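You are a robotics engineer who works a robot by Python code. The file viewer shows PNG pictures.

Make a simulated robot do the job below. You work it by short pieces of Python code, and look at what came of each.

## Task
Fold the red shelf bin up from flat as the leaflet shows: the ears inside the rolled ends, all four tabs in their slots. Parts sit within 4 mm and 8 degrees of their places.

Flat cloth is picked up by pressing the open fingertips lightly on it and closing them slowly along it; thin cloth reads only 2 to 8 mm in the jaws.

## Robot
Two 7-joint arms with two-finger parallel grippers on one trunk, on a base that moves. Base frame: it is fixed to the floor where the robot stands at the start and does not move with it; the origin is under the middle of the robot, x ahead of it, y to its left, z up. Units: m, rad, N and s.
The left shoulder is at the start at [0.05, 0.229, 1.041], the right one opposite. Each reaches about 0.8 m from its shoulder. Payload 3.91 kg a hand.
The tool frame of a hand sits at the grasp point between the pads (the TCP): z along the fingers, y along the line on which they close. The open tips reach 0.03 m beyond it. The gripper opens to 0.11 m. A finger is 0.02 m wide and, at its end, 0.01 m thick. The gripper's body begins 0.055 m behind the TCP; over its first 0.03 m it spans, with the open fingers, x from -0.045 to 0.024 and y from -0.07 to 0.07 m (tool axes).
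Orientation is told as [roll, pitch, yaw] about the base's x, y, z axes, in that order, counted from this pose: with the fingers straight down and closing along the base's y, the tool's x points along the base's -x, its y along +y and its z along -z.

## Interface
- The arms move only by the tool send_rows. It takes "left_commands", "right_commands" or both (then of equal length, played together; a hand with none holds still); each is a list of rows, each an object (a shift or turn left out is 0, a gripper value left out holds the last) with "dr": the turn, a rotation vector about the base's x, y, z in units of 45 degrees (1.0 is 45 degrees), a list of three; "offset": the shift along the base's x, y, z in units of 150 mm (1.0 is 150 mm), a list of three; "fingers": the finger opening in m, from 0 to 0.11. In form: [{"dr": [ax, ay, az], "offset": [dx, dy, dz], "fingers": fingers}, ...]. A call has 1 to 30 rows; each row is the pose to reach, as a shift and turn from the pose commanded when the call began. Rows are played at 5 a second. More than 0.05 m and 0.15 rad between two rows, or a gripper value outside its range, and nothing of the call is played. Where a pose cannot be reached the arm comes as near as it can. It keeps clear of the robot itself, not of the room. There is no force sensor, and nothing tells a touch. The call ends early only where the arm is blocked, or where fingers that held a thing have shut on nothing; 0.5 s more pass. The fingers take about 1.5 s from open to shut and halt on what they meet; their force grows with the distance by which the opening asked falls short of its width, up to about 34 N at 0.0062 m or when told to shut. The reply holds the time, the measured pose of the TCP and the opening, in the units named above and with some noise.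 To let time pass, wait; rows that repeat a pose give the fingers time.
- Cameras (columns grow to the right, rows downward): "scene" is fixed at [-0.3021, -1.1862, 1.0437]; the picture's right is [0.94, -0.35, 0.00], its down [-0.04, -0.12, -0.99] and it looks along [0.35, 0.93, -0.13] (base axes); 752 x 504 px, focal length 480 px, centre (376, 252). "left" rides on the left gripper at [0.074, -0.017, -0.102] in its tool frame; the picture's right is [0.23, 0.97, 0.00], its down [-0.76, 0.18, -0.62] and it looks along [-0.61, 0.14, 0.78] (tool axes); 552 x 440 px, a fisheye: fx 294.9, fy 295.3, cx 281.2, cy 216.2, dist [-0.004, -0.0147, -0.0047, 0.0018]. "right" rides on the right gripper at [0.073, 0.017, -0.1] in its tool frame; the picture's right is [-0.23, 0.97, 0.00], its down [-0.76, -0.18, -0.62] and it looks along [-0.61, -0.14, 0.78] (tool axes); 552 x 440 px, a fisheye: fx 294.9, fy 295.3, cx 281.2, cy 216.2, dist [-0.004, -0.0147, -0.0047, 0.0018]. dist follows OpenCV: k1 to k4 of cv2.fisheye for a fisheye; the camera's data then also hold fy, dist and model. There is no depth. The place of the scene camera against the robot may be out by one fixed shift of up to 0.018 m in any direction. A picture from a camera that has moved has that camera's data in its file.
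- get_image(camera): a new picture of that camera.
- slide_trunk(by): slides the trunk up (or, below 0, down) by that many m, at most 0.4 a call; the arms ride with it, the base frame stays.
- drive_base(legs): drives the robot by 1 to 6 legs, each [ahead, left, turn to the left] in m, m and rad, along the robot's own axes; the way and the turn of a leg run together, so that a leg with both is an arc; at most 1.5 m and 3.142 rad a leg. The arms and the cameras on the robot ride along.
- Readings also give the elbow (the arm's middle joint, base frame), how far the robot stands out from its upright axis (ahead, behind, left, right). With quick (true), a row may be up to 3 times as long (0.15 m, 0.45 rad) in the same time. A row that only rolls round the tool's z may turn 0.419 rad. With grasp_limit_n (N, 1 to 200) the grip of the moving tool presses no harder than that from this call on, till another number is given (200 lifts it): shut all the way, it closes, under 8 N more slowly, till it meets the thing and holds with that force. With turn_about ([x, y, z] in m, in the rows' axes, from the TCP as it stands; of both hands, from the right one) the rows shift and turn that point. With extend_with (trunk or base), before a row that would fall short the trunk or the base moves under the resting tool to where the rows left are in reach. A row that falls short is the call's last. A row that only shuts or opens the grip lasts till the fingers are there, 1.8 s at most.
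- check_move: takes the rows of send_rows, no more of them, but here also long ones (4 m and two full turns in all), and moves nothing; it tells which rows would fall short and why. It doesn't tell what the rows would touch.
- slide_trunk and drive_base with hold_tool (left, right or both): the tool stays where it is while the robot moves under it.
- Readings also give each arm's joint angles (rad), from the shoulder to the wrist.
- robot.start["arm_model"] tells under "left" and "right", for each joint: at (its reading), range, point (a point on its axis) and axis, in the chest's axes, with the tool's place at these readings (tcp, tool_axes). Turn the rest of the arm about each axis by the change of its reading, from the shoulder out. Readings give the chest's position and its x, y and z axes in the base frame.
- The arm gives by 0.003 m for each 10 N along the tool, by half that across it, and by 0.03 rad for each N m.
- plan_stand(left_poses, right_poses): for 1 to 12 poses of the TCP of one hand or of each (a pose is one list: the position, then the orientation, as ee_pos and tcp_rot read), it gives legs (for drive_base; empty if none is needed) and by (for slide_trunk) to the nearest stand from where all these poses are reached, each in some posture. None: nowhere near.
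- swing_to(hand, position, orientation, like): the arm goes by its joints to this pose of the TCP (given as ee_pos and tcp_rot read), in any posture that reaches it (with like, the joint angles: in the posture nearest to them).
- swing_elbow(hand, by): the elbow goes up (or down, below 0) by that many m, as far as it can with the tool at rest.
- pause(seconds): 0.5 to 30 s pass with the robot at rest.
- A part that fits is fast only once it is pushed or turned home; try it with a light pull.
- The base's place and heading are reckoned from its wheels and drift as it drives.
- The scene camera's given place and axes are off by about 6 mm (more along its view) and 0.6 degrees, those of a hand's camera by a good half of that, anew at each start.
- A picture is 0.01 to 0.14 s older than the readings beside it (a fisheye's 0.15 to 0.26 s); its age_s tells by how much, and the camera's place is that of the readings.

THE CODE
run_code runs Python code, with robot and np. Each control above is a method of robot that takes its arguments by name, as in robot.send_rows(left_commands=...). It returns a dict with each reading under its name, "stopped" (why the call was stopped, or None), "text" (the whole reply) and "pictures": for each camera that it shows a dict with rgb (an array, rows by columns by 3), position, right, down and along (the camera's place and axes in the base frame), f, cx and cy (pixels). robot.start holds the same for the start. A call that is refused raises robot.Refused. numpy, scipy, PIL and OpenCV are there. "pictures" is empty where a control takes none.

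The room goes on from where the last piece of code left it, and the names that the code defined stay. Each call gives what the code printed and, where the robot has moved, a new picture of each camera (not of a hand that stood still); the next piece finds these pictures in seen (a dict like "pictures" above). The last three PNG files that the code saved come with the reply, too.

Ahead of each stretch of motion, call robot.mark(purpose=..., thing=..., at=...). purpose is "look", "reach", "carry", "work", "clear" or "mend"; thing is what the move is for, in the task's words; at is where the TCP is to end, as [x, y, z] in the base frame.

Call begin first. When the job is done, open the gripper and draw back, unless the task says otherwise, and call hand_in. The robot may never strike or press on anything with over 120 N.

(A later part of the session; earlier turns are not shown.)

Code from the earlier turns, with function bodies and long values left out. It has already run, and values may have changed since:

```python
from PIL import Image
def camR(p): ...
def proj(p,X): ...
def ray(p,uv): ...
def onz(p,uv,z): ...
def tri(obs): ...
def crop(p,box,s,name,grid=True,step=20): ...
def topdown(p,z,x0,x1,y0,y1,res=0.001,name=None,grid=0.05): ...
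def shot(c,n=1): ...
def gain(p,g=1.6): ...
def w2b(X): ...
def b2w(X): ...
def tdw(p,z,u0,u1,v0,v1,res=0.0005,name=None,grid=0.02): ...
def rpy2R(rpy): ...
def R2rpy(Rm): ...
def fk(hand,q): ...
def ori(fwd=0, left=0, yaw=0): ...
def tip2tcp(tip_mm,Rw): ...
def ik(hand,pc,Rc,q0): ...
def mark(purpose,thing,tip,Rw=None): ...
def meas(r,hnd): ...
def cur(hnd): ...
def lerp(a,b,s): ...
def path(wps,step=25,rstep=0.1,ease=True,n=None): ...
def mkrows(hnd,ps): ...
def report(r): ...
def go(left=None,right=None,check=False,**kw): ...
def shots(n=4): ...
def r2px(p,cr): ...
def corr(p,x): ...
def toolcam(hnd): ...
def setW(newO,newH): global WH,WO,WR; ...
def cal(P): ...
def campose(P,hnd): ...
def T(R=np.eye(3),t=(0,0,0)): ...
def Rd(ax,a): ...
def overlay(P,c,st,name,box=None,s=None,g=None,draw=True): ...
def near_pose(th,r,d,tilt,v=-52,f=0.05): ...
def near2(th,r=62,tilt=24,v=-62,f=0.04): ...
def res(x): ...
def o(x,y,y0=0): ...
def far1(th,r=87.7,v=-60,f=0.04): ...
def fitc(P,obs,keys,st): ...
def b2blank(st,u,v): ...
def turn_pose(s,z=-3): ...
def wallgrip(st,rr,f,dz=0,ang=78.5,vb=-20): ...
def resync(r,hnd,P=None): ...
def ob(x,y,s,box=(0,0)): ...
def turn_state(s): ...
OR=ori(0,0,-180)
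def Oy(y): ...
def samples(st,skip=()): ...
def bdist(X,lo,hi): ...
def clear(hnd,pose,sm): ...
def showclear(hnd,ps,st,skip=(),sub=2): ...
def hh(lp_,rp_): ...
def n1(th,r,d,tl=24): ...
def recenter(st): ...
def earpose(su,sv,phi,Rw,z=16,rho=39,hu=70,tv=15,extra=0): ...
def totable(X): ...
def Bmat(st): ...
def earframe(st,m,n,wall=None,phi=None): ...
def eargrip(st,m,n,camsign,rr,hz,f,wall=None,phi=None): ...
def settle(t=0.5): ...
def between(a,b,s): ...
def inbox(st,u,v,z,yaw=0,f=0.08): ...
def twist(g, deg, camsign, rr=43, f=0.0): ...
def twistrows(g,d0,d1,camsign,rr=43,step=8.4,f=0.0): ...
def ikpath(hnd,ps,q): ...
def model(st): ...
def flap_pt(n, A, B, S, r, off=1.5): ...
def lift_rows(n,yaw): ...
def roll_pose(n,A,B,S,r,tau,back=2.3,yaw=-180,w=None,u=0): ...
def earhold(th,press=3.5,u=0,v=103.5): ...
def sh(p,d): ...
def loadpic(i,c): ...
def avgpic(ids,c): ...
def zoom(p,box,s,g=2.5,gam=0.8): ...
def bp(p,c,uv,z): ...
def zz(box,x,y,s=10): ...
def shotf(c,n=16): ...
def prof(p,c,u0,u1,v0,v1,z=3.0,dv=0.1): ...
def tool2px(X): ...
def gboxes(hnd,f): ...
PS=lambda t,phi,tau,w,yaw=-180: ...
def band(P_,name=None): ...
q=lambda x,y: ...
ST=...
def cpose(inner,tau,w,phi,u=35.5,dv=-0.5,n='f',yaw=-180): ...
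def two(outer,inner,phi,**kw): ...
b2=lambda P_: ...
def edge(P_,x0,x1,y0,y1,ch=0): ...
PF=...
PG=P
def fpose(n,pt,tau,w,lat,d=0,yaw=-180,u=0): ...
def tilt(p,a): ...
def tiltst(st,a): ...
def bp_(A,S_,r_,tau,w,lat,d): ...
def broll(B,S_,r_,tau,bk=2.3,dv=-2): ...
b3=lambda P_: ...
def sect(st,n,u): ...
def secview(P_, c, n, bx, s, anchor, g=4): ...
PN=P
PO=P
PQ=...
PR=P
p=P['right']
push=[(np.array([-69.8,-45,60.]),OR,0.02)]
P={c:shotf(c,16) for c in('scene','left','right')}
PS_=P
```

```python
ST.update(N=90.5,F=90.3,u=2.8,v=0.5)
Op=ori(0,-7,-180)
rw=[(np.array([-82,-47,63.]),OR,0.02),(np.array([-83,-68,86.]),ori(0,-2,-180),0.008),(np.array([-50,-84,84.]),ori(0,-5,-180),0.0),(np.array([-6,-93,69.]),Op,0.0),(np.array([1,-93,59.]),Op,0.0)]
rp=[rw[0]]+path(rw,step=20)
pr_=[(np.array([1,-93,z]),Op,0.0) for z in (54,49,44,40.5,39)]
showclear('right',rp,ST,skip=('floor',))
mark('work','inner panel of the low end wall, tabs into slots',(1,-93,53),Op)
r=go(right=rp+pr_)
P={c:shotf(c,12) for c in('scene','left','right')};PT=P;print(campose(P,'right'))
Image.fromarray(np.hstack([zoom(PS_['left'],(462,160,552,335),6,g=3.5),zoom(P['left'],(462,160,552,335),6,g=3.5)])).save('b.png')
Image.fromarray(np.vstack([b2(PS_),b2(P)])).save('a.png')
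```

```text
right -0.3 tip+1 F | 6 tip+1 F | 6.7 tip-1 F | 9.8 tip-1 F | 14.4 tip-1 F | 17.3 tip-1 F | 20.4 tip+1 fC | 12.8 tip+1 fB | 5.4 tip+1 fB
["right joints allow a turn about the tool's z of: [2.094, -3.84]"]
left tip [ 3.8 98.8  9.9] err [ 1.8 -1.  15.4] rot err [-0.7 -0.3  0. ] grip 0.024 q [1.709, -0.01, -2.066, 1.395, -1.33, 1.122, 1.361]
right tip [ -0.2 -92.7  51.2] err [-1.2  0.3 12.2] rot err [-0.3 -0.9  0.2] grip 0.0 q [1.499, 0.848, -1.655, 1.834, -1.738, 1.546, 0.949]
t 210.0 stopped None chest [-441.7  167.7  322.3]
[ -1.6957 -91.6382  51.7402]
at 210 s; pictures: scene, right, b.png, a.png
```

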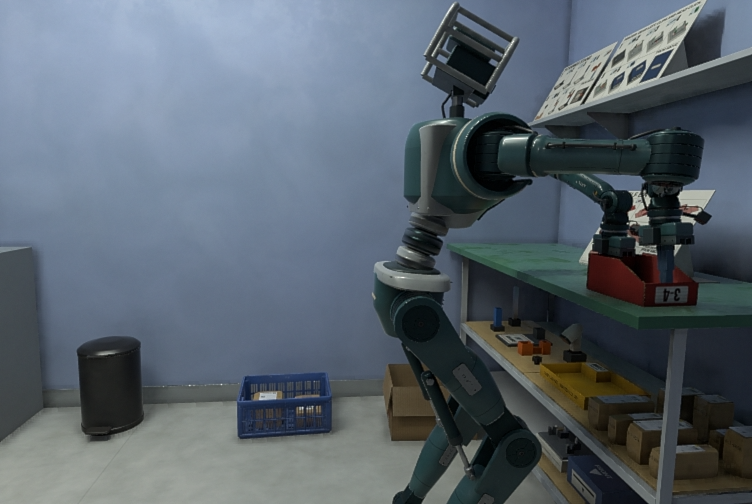

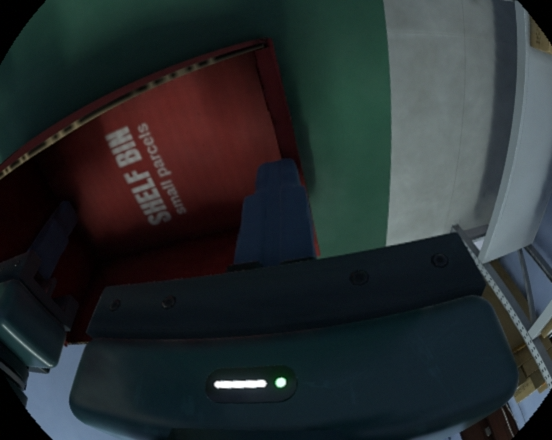

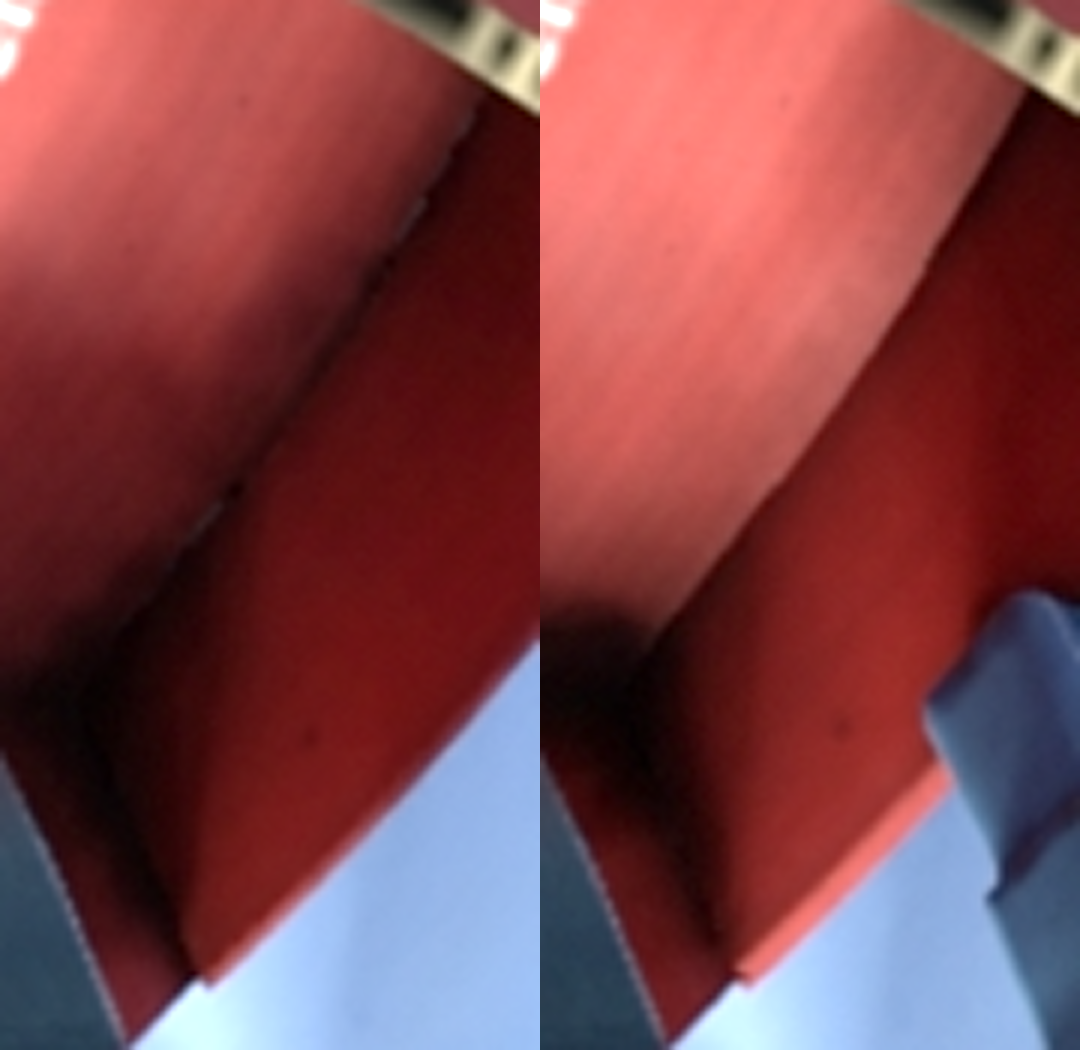

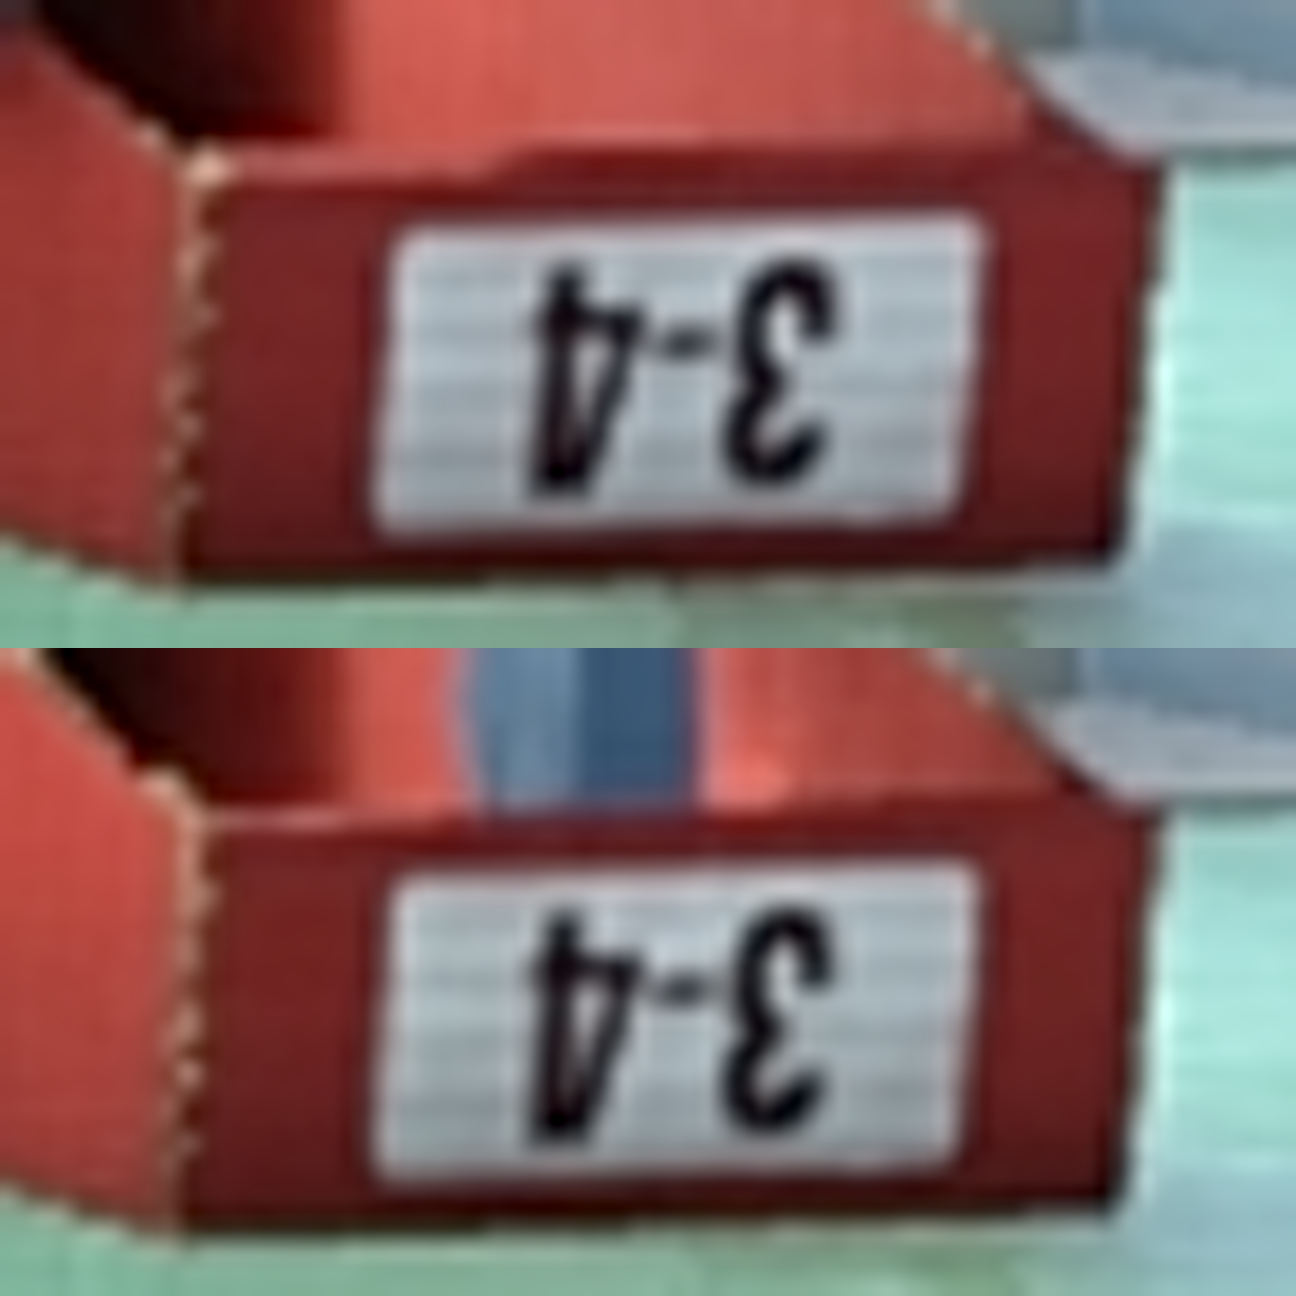

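```python
rp=[(np.array([1,-93,48.]),Op,0.0),(np.array([0,-93,60.]),Op,0.0),(np.array([-8,-92,76.]),ori(0,-3,-180),0.016),(np.array([-22,-90,88.]),ori(0,2,-180),0.032),(np.array([-30,-89,93.]),ori(0,5,-180),0.044)]
mark('clear','shelf bin',rp[-1][0],rp[-1][1])
r=go(right=rp)
P={c:shotf(c,12) for c in('scene','left','right')};PU=P;print(campose(P,'right'))
Image.fromarray(np.hstack([zoom(P_['left'],(470,175,552,335),5.2,g=3.5) for P_ in (PS_,PT,P)])).save('b.png')
Image.fromarray(np.vstack([b2(PT),b2(P)])).save('a.png')
overlay(P,'right',ST,'c.png',g=2.6,draw=False);
```

```text
["right joints allow a turn about the tool's z of: [2.094, -3.84]"]
left tip [ 3.8 98.7  9.8] err [ 1.8 -1.1 15.3] rot err [-0.7 -0.3 -0. ] grip 0.024 q [1.712, -0.007, -2.065, 1.405, -1.332, 1.121, 1.368]
right tip [-32.4 -88.1  94.2] err [-2.4  0.9  1.2] rot err [ 0.  -0.7  0.1] grip 0.0435 q [1.543, 1.04, -1.571, 1.976, -1.545, 1.478, 0.887]
t 212.1 stopped None chest [-439.6  166.2  322.3]
[-33.7351 -88.9423  93.3643]
at 212 s; pictures: scene, right, b.png, a.png, c.png
```

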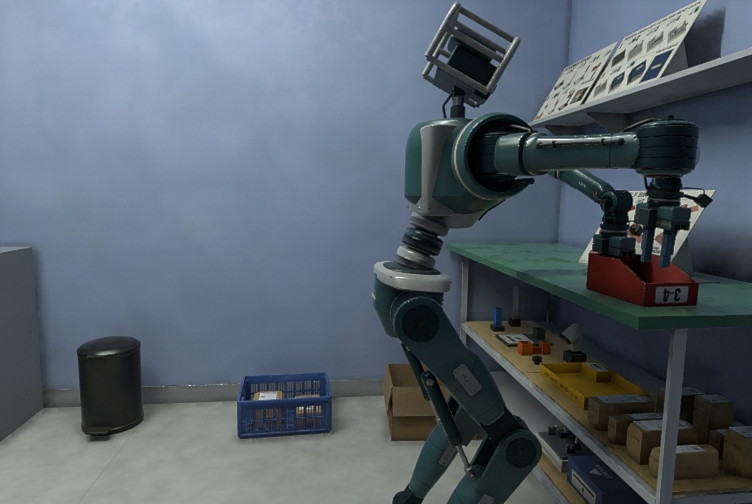

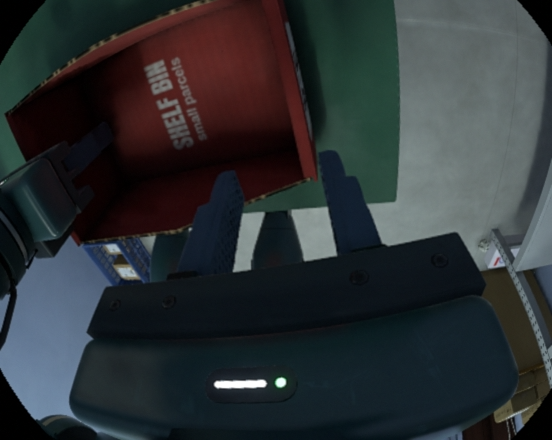

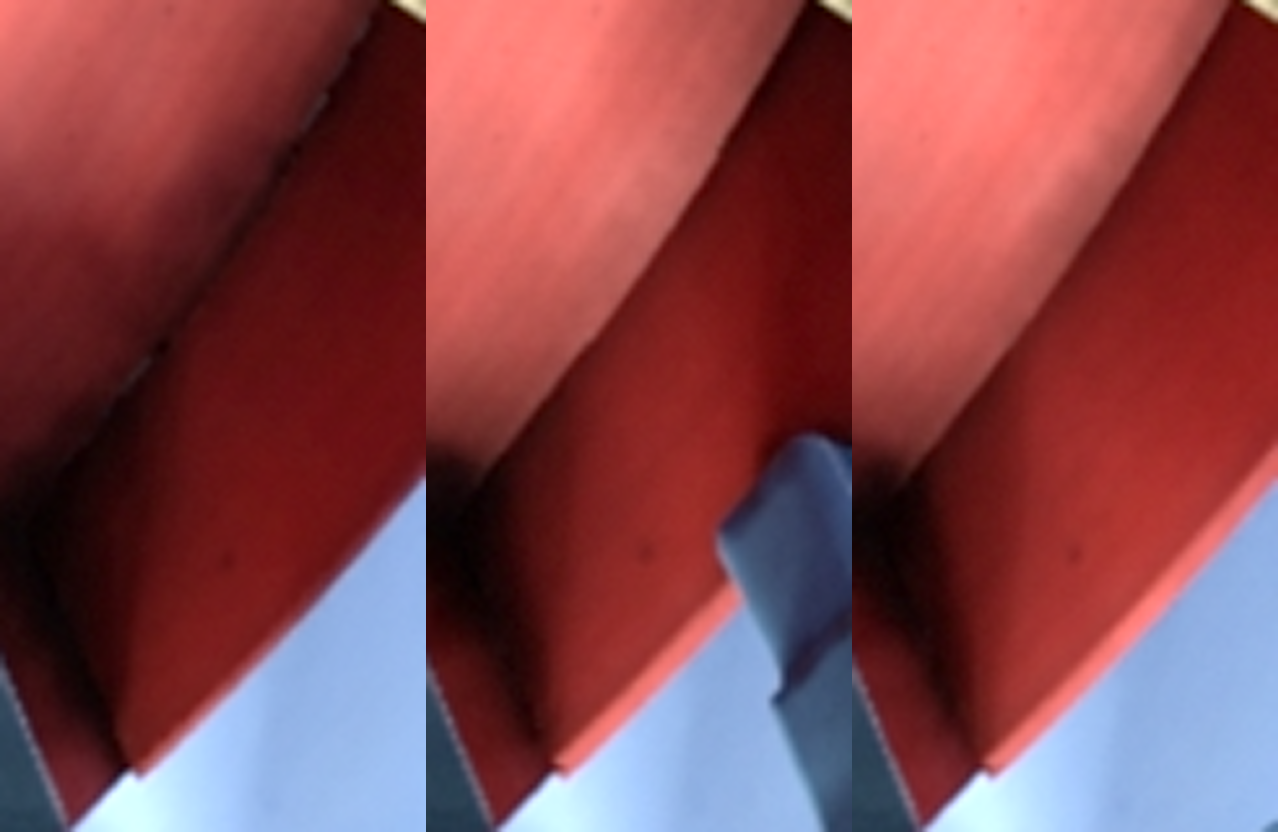

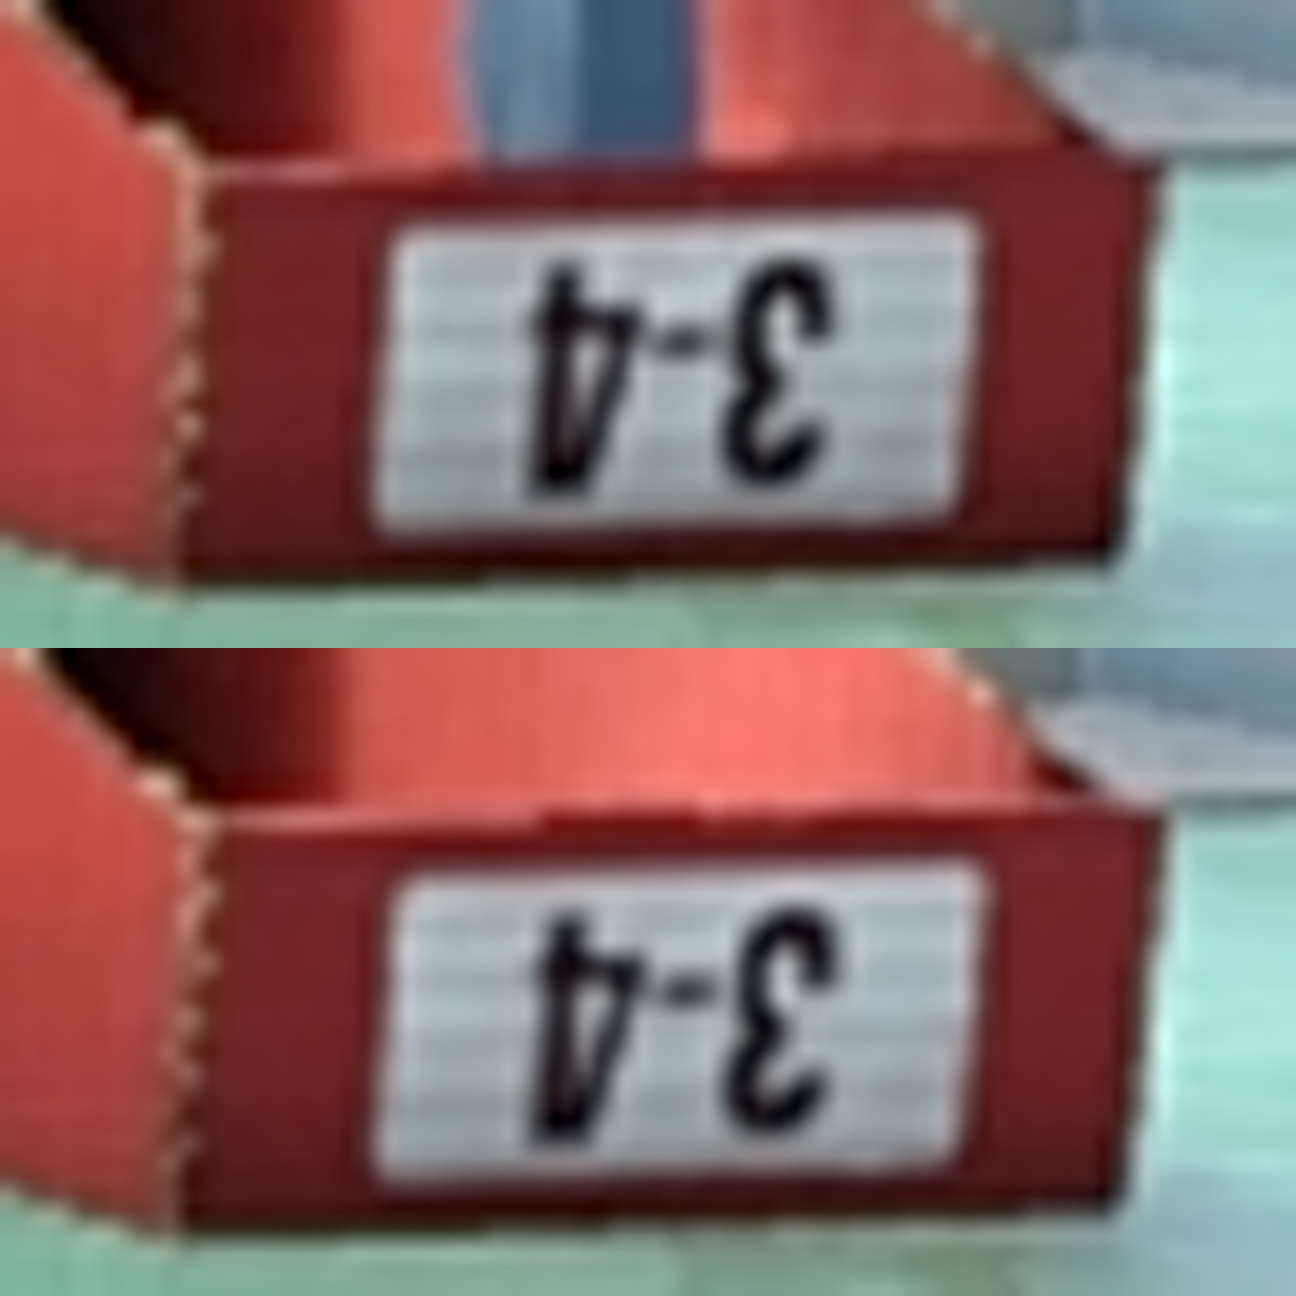

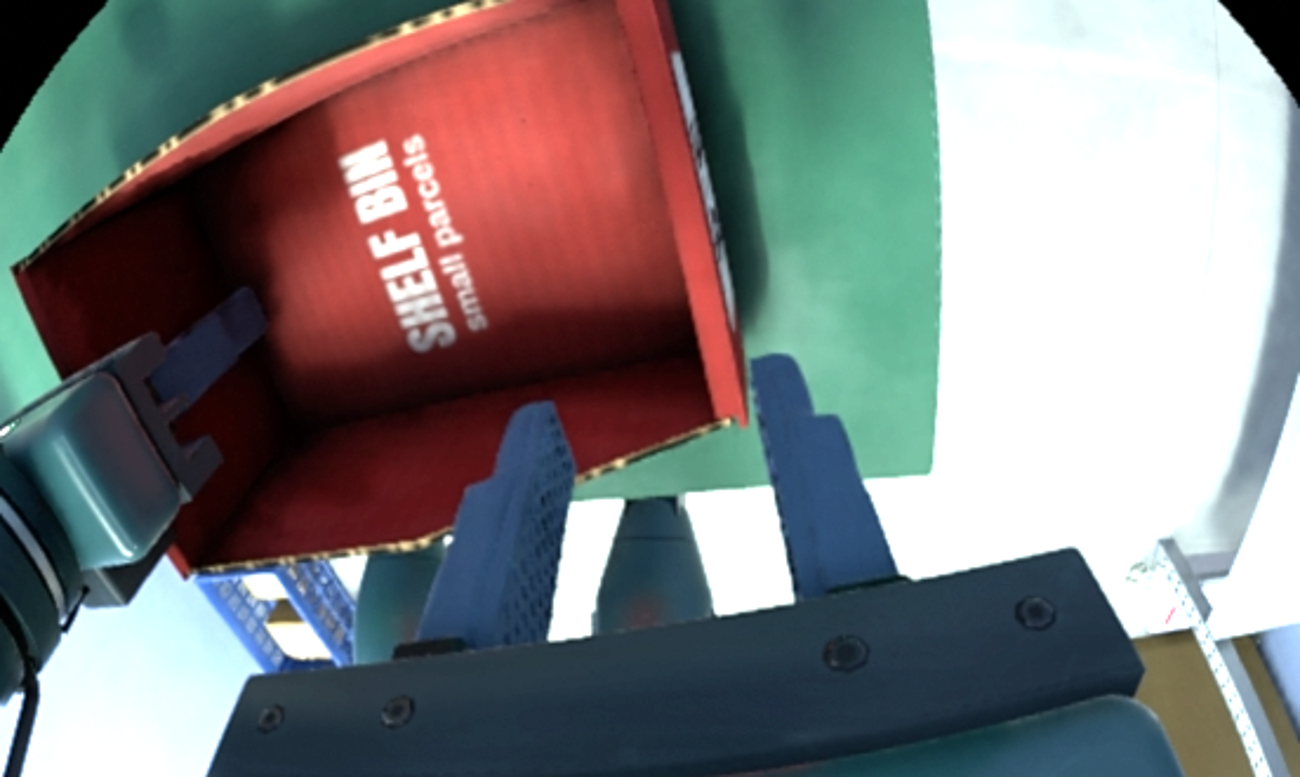

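```python
O0=ori(0,0,180)
lp=[(np.array([2.5,99.3,3.]),O0,0.03),(np.array([3,98.7,14.]),O0,0.04),(np.array([3,98.5,32.]),O0,0.052),(np.array([3,98.5,56.]),O0,0.06),(np.array([3,98.5,80.]),O0,0.06),(np.array([3,98.5,102.]),O0,0.06),(np.array([3,98.5,114.]),O0,0.06)]
mark('clear','shelf bin',lp[-1][0],O0)
r=go(left=lp,grasp_limit_n=200)
P={c:shotf(c,16) for c in('scene','left','right')};PV=P;print(campose(P,'left'))
Image.fromarray(np.hstack([zoom(P_['right'],(0,60,150,260),4.3,g=5) for P_ in (PU,P)])).save('b.png')
Image.fromarray(np.vstack([b3(PU),b3(P)])).save('a.png')
overlay(P,'left',ST,'c.png',g=2.8,draw=False)
for P_ in (PU,PV): print(edge(P_,592,597,250,258,1))
```

```text
["left joints allow a turn about the tool's z of: [4.363, -2.094]"]
left tip [  3.2  98.  113.8] err [ 0.2 -0.5 -0.2] rot err [-0.1 -0.4  0.1] grip 0.0597 q [1.888, 0.051, -1.929, 1.464, -1.211, 1.281, 1.351]
right tip [-29.7 -89.7  92.8] err [ 0.3 -0.7 -0.2] rot err [ 0.2 -0.4 -0. ] grip 0.0435 q [1.543, 1.04, -1.571, 1.976, -1.543, 1.478, 0.887]
t 214.0 stopped None chest [-437.8  165.5  322.4]
[  4.7943  94.2465 114.2334]
[ 29.  61. 107.  49.   8.  22.  20.  18.]
[ 96.  98. 105.  49.   9.  20.  19.  18.]
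at 214 s; pictures: scene, left, b.png, a.png, c.png
```

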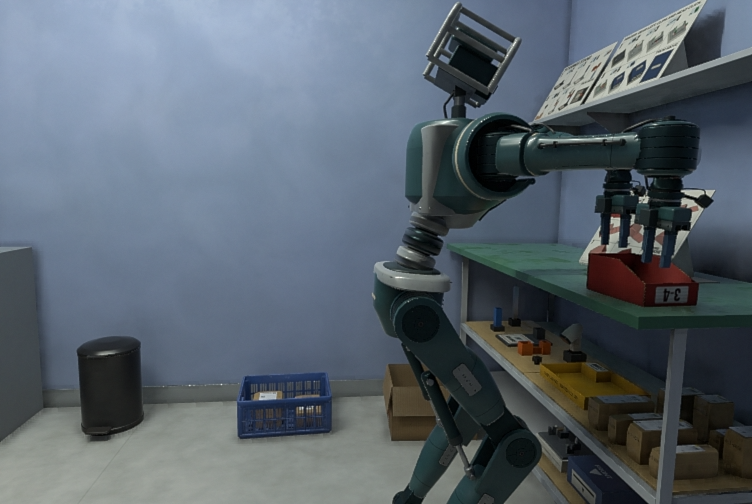

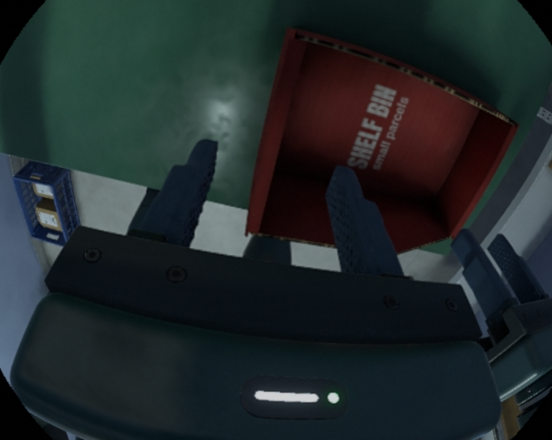

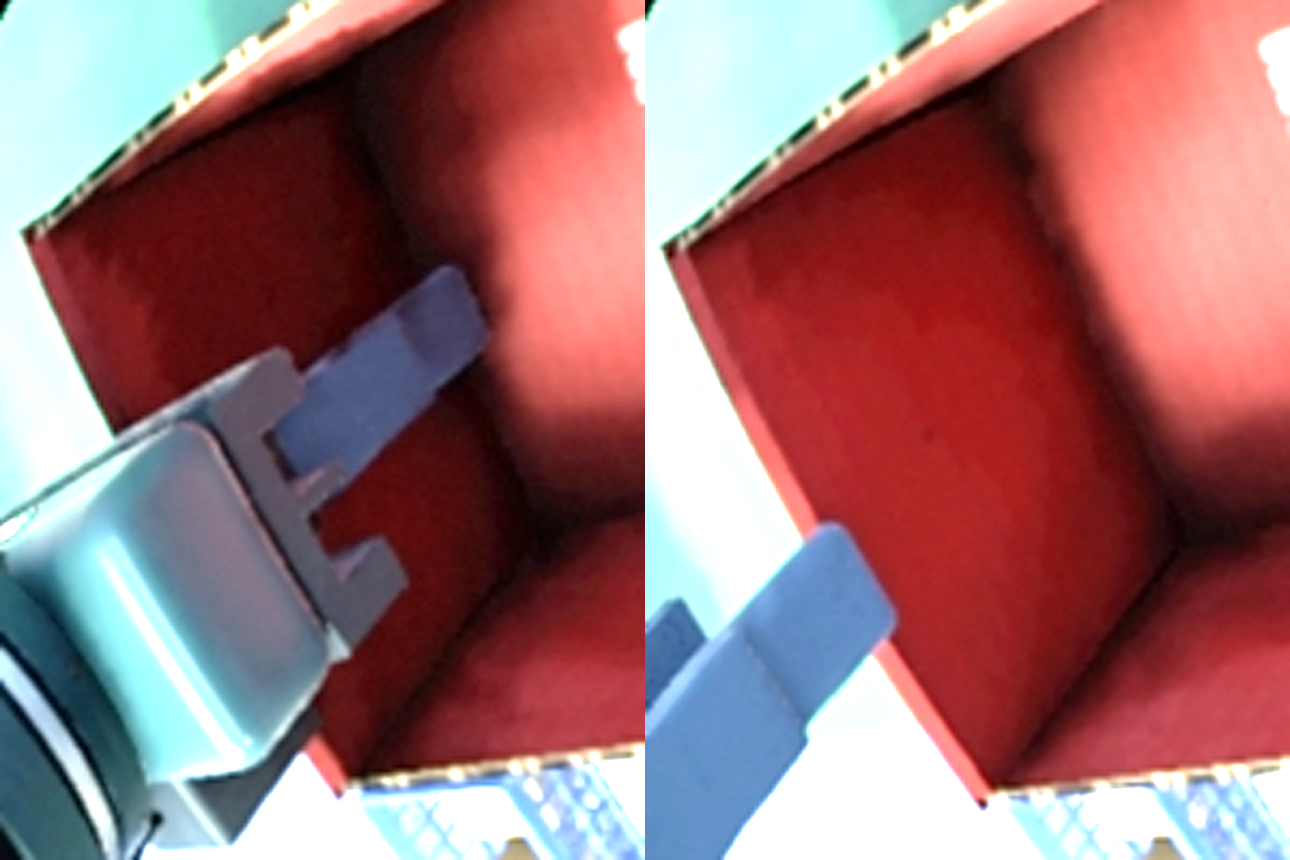

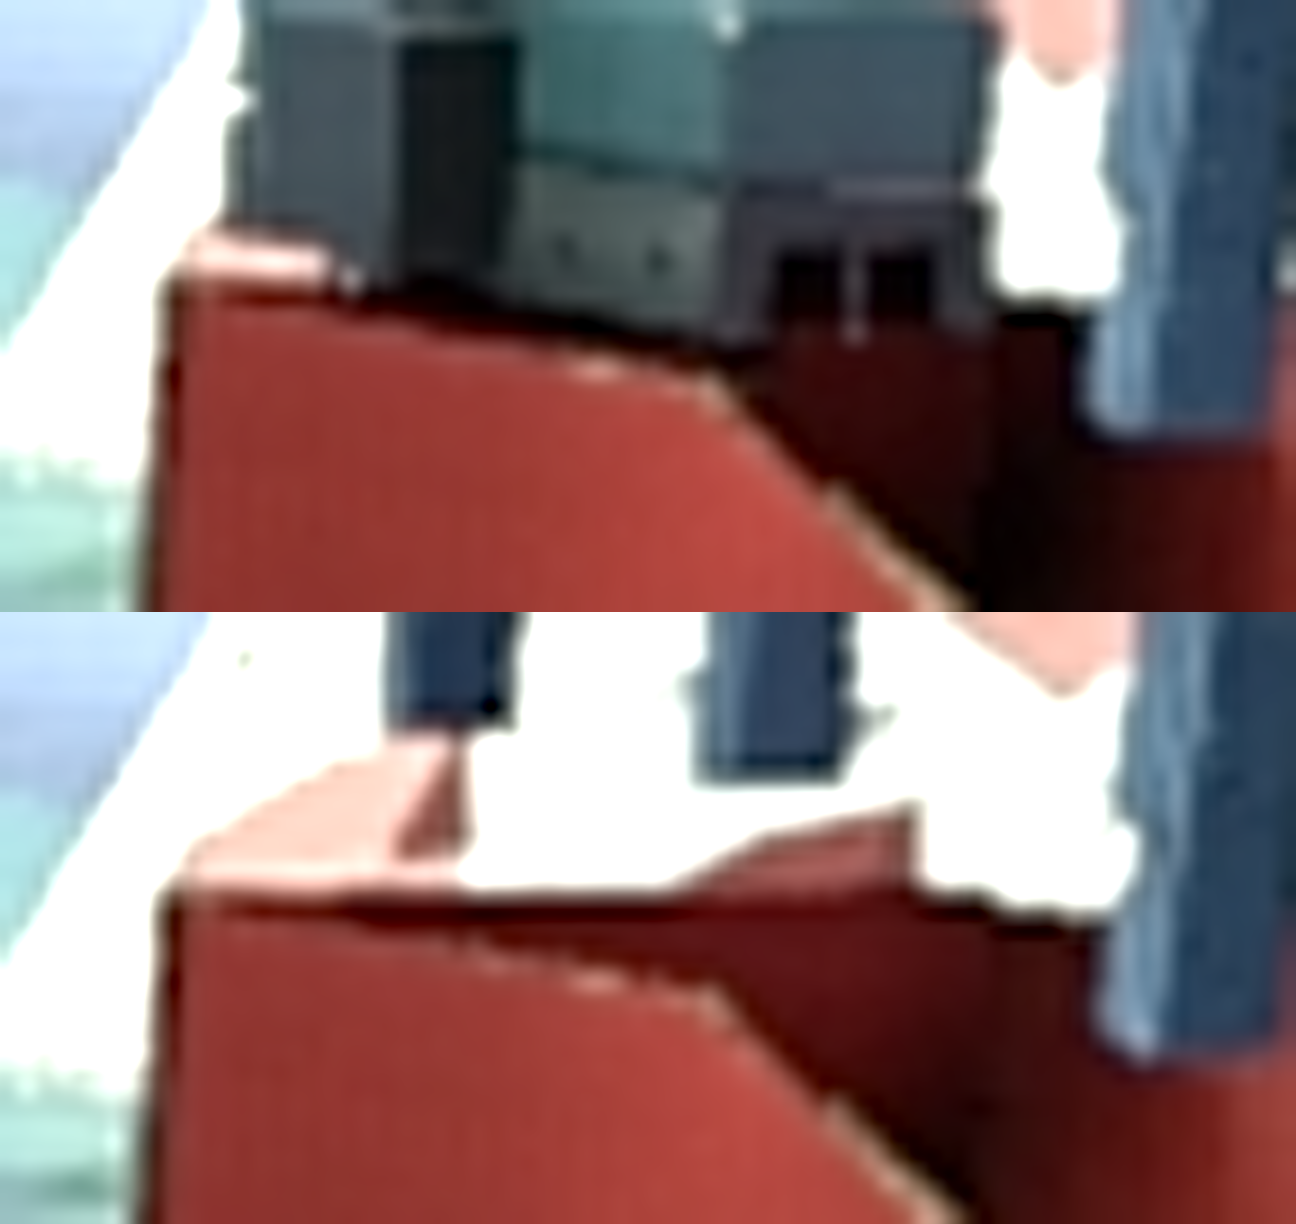

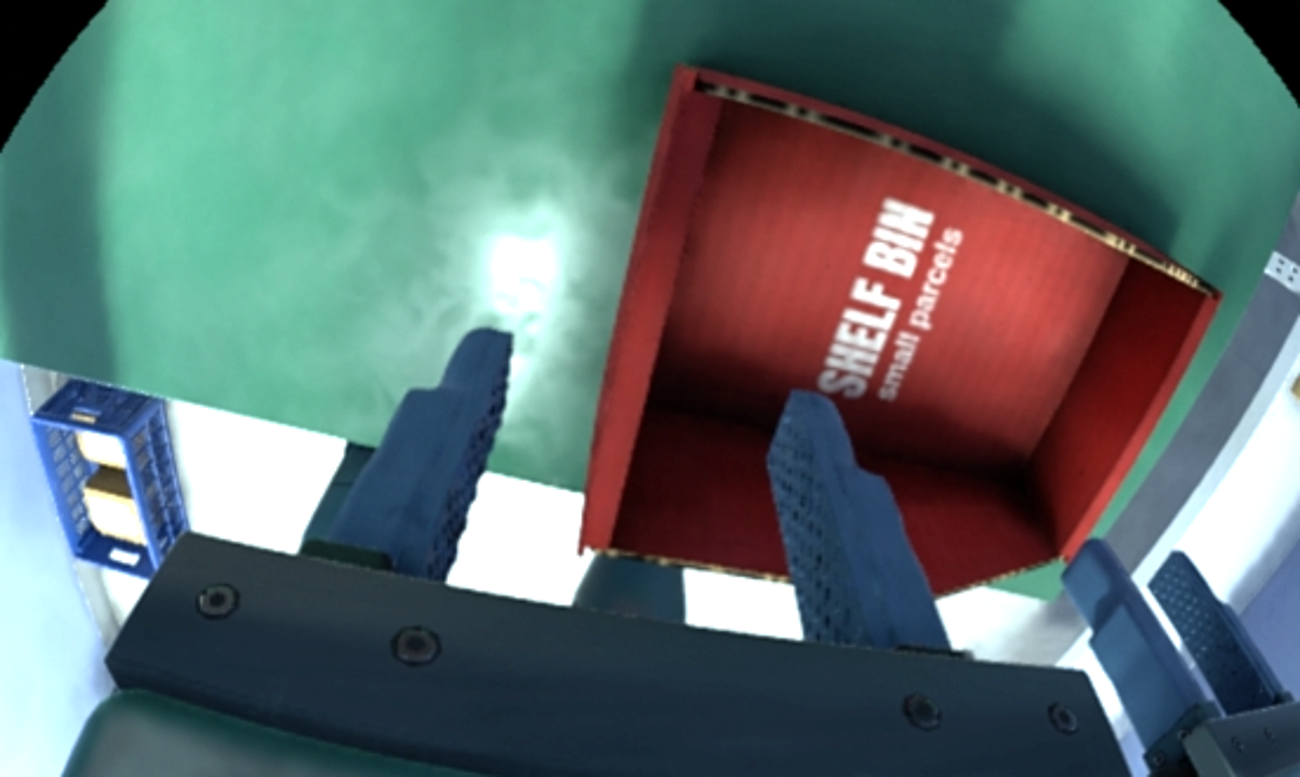

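```python
print(ST)
P={c:shotf(c,4) for c in('scene','left','right')}
from PIL import Image
Image.fromarray(np.clip(P['left']['rgb'],0,255).astype(np.uint8)).resize((1104,880)).save('a.png')
Image.fromarray(np.clip(P['right']['rgb'],0,255).astype(np.uint8)).resize((1104,880)).save('b.png')
Image.fromarray(np.clip(P['scene']['rgb'],0,255).astype(np.uint8)).resize((1504,1008)).save('c.png')
print(cur('left'),cur('right'))
```

```text
{'u': 2.8, 'v': 0.5, 'yaw': -180.7, 'N': 90.5, 'F': 90.3, 'eFN': 90, 'eFF': 90, 'eBN': 90, 'eBF': 90, 'fA': 89.5, 'fB': 89, 'fC': 91, 'bA': 90, 'bB': 90, 'bC': 90, 'dz': 0.5}
(array([  3. ,  98.5, 114. ]), array([[ 1., -0.,  0.],
       [-0., -1.,  0.],
       [ 0.,  0., -1.]]), 0.06) (array([-30., -89.,  93.]), array([[ 1.    ,  0.    ,  0.    ],
       [ 0.    , -0.9962,  0.0872],
       [ 0.    , -0.0872, -0.9962]]), 0.044)
at 214 s; pictures: a.png, b.png, c.png
```

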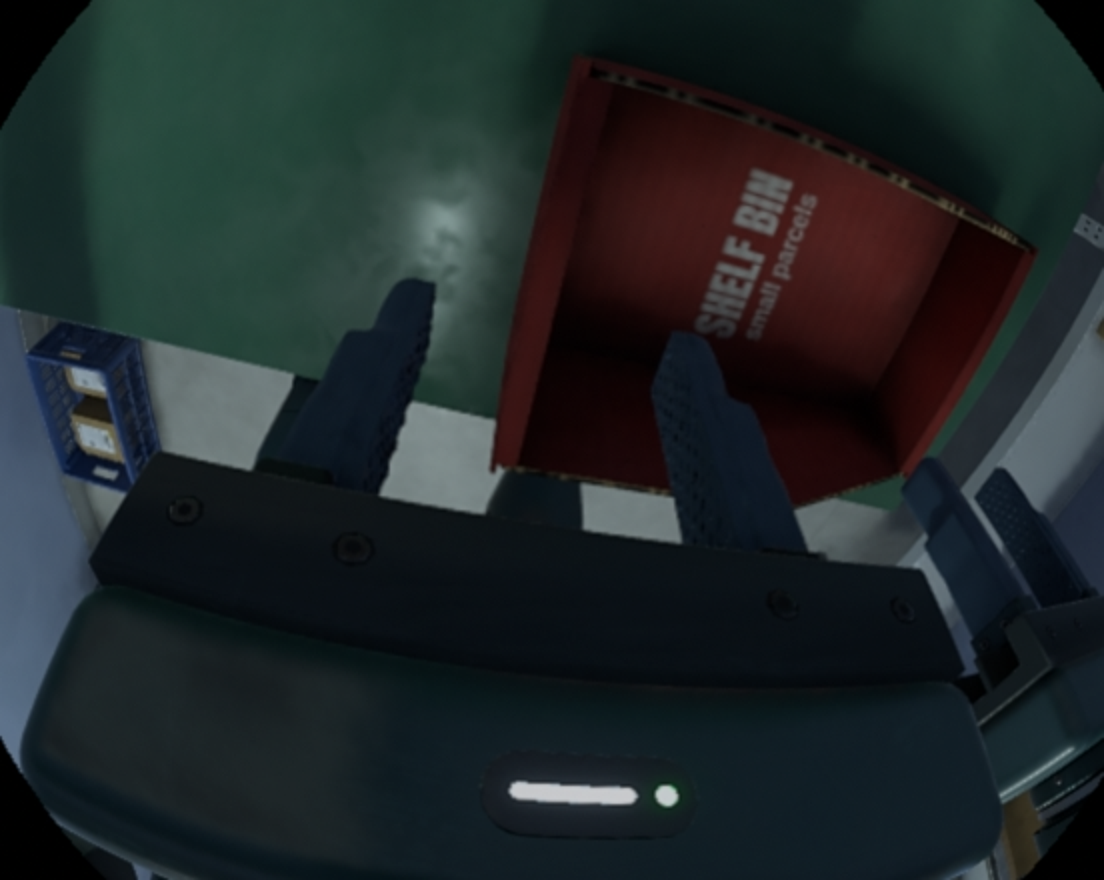

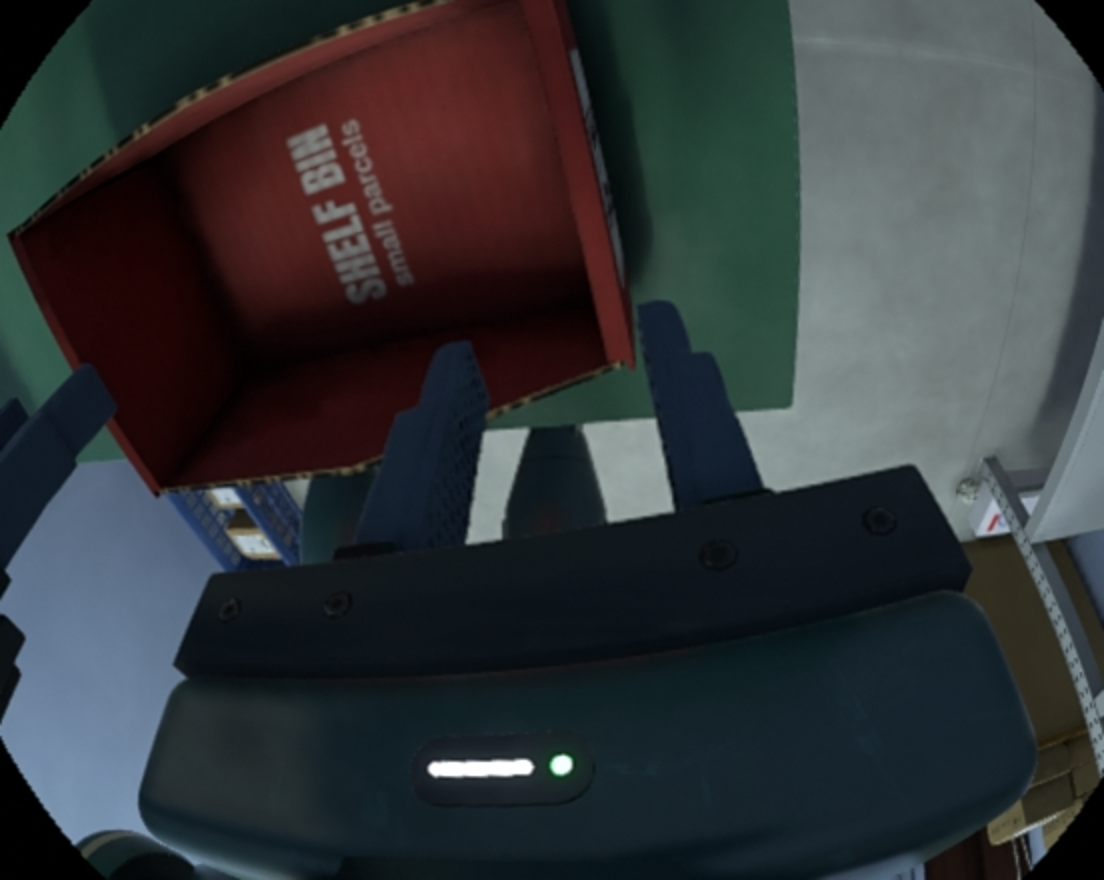

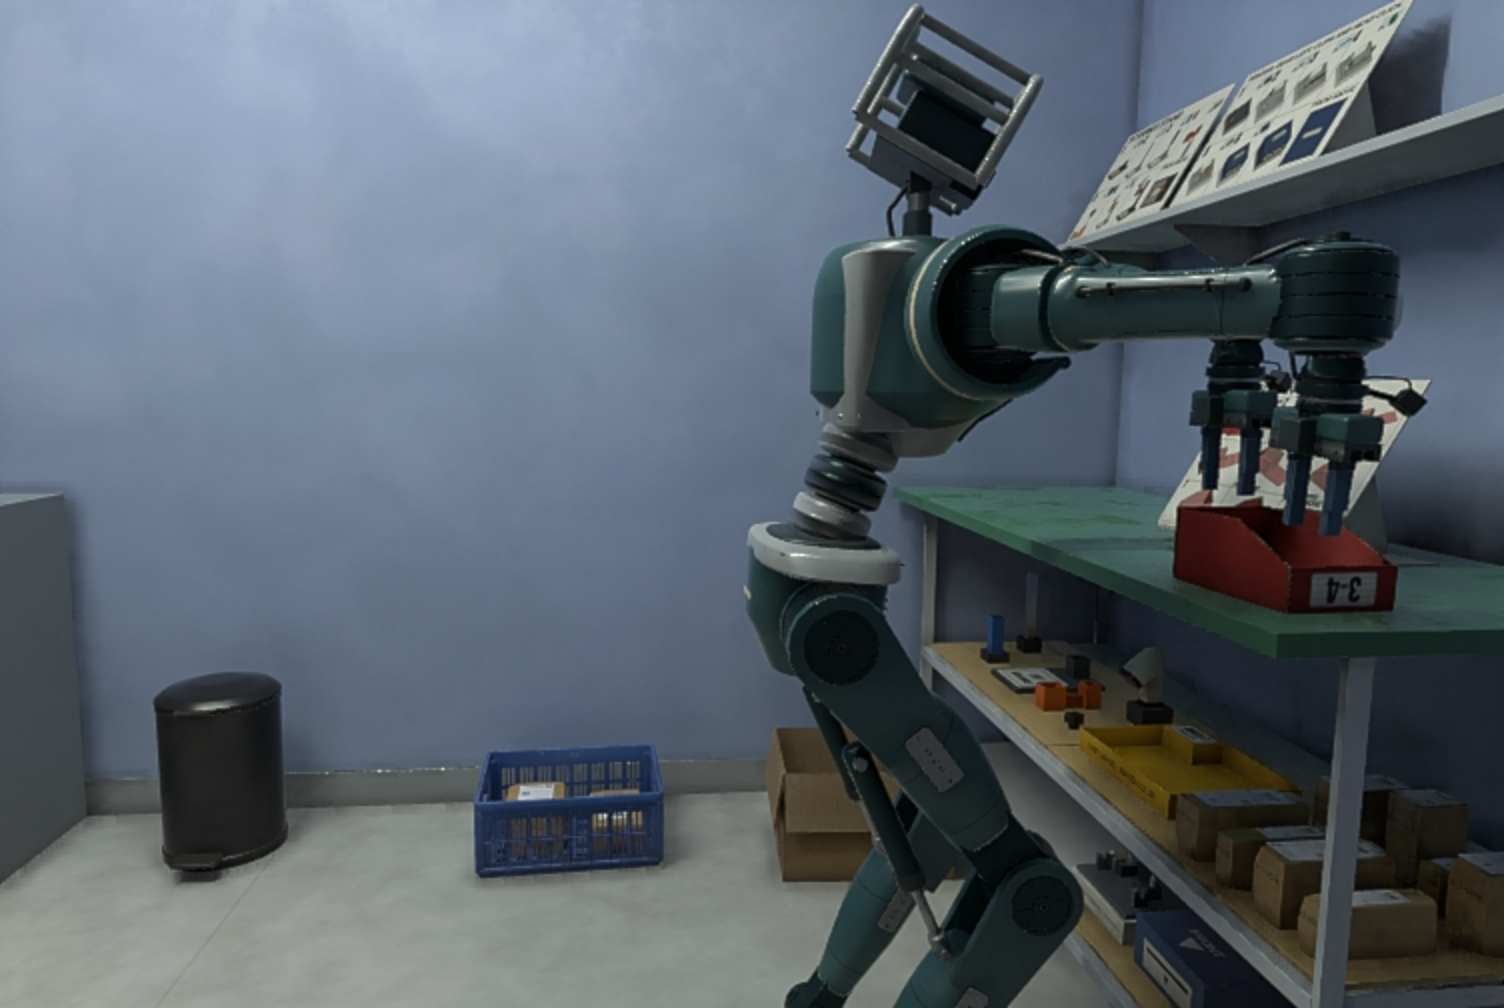

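```python
P={c:shotf(c,24) for c in('scene','left','right')}
a=zoom(P['right'],(60,60,150,200),7,g=6)
b=zoom(P['left'],(420,90,530,230),7,g=4)
h=min(a.shape[0],b.shape[0])
Image.fromarray(np.hstack([a[:h],b[:h]])).save('a.png')
a=zoom(P['left'],(275,18,325,68),14,g=4)
b=zoom(P['left'],(235,200,285,250),14,g=4)
Image.fromarray(np.hstack([a,b])).save('b.png')
overlay(P,'left',ST,'c.png',box=(220,10,540,270),g=3)
```

```text
at 214 s; pictures: a.png, b.png, c.png
```

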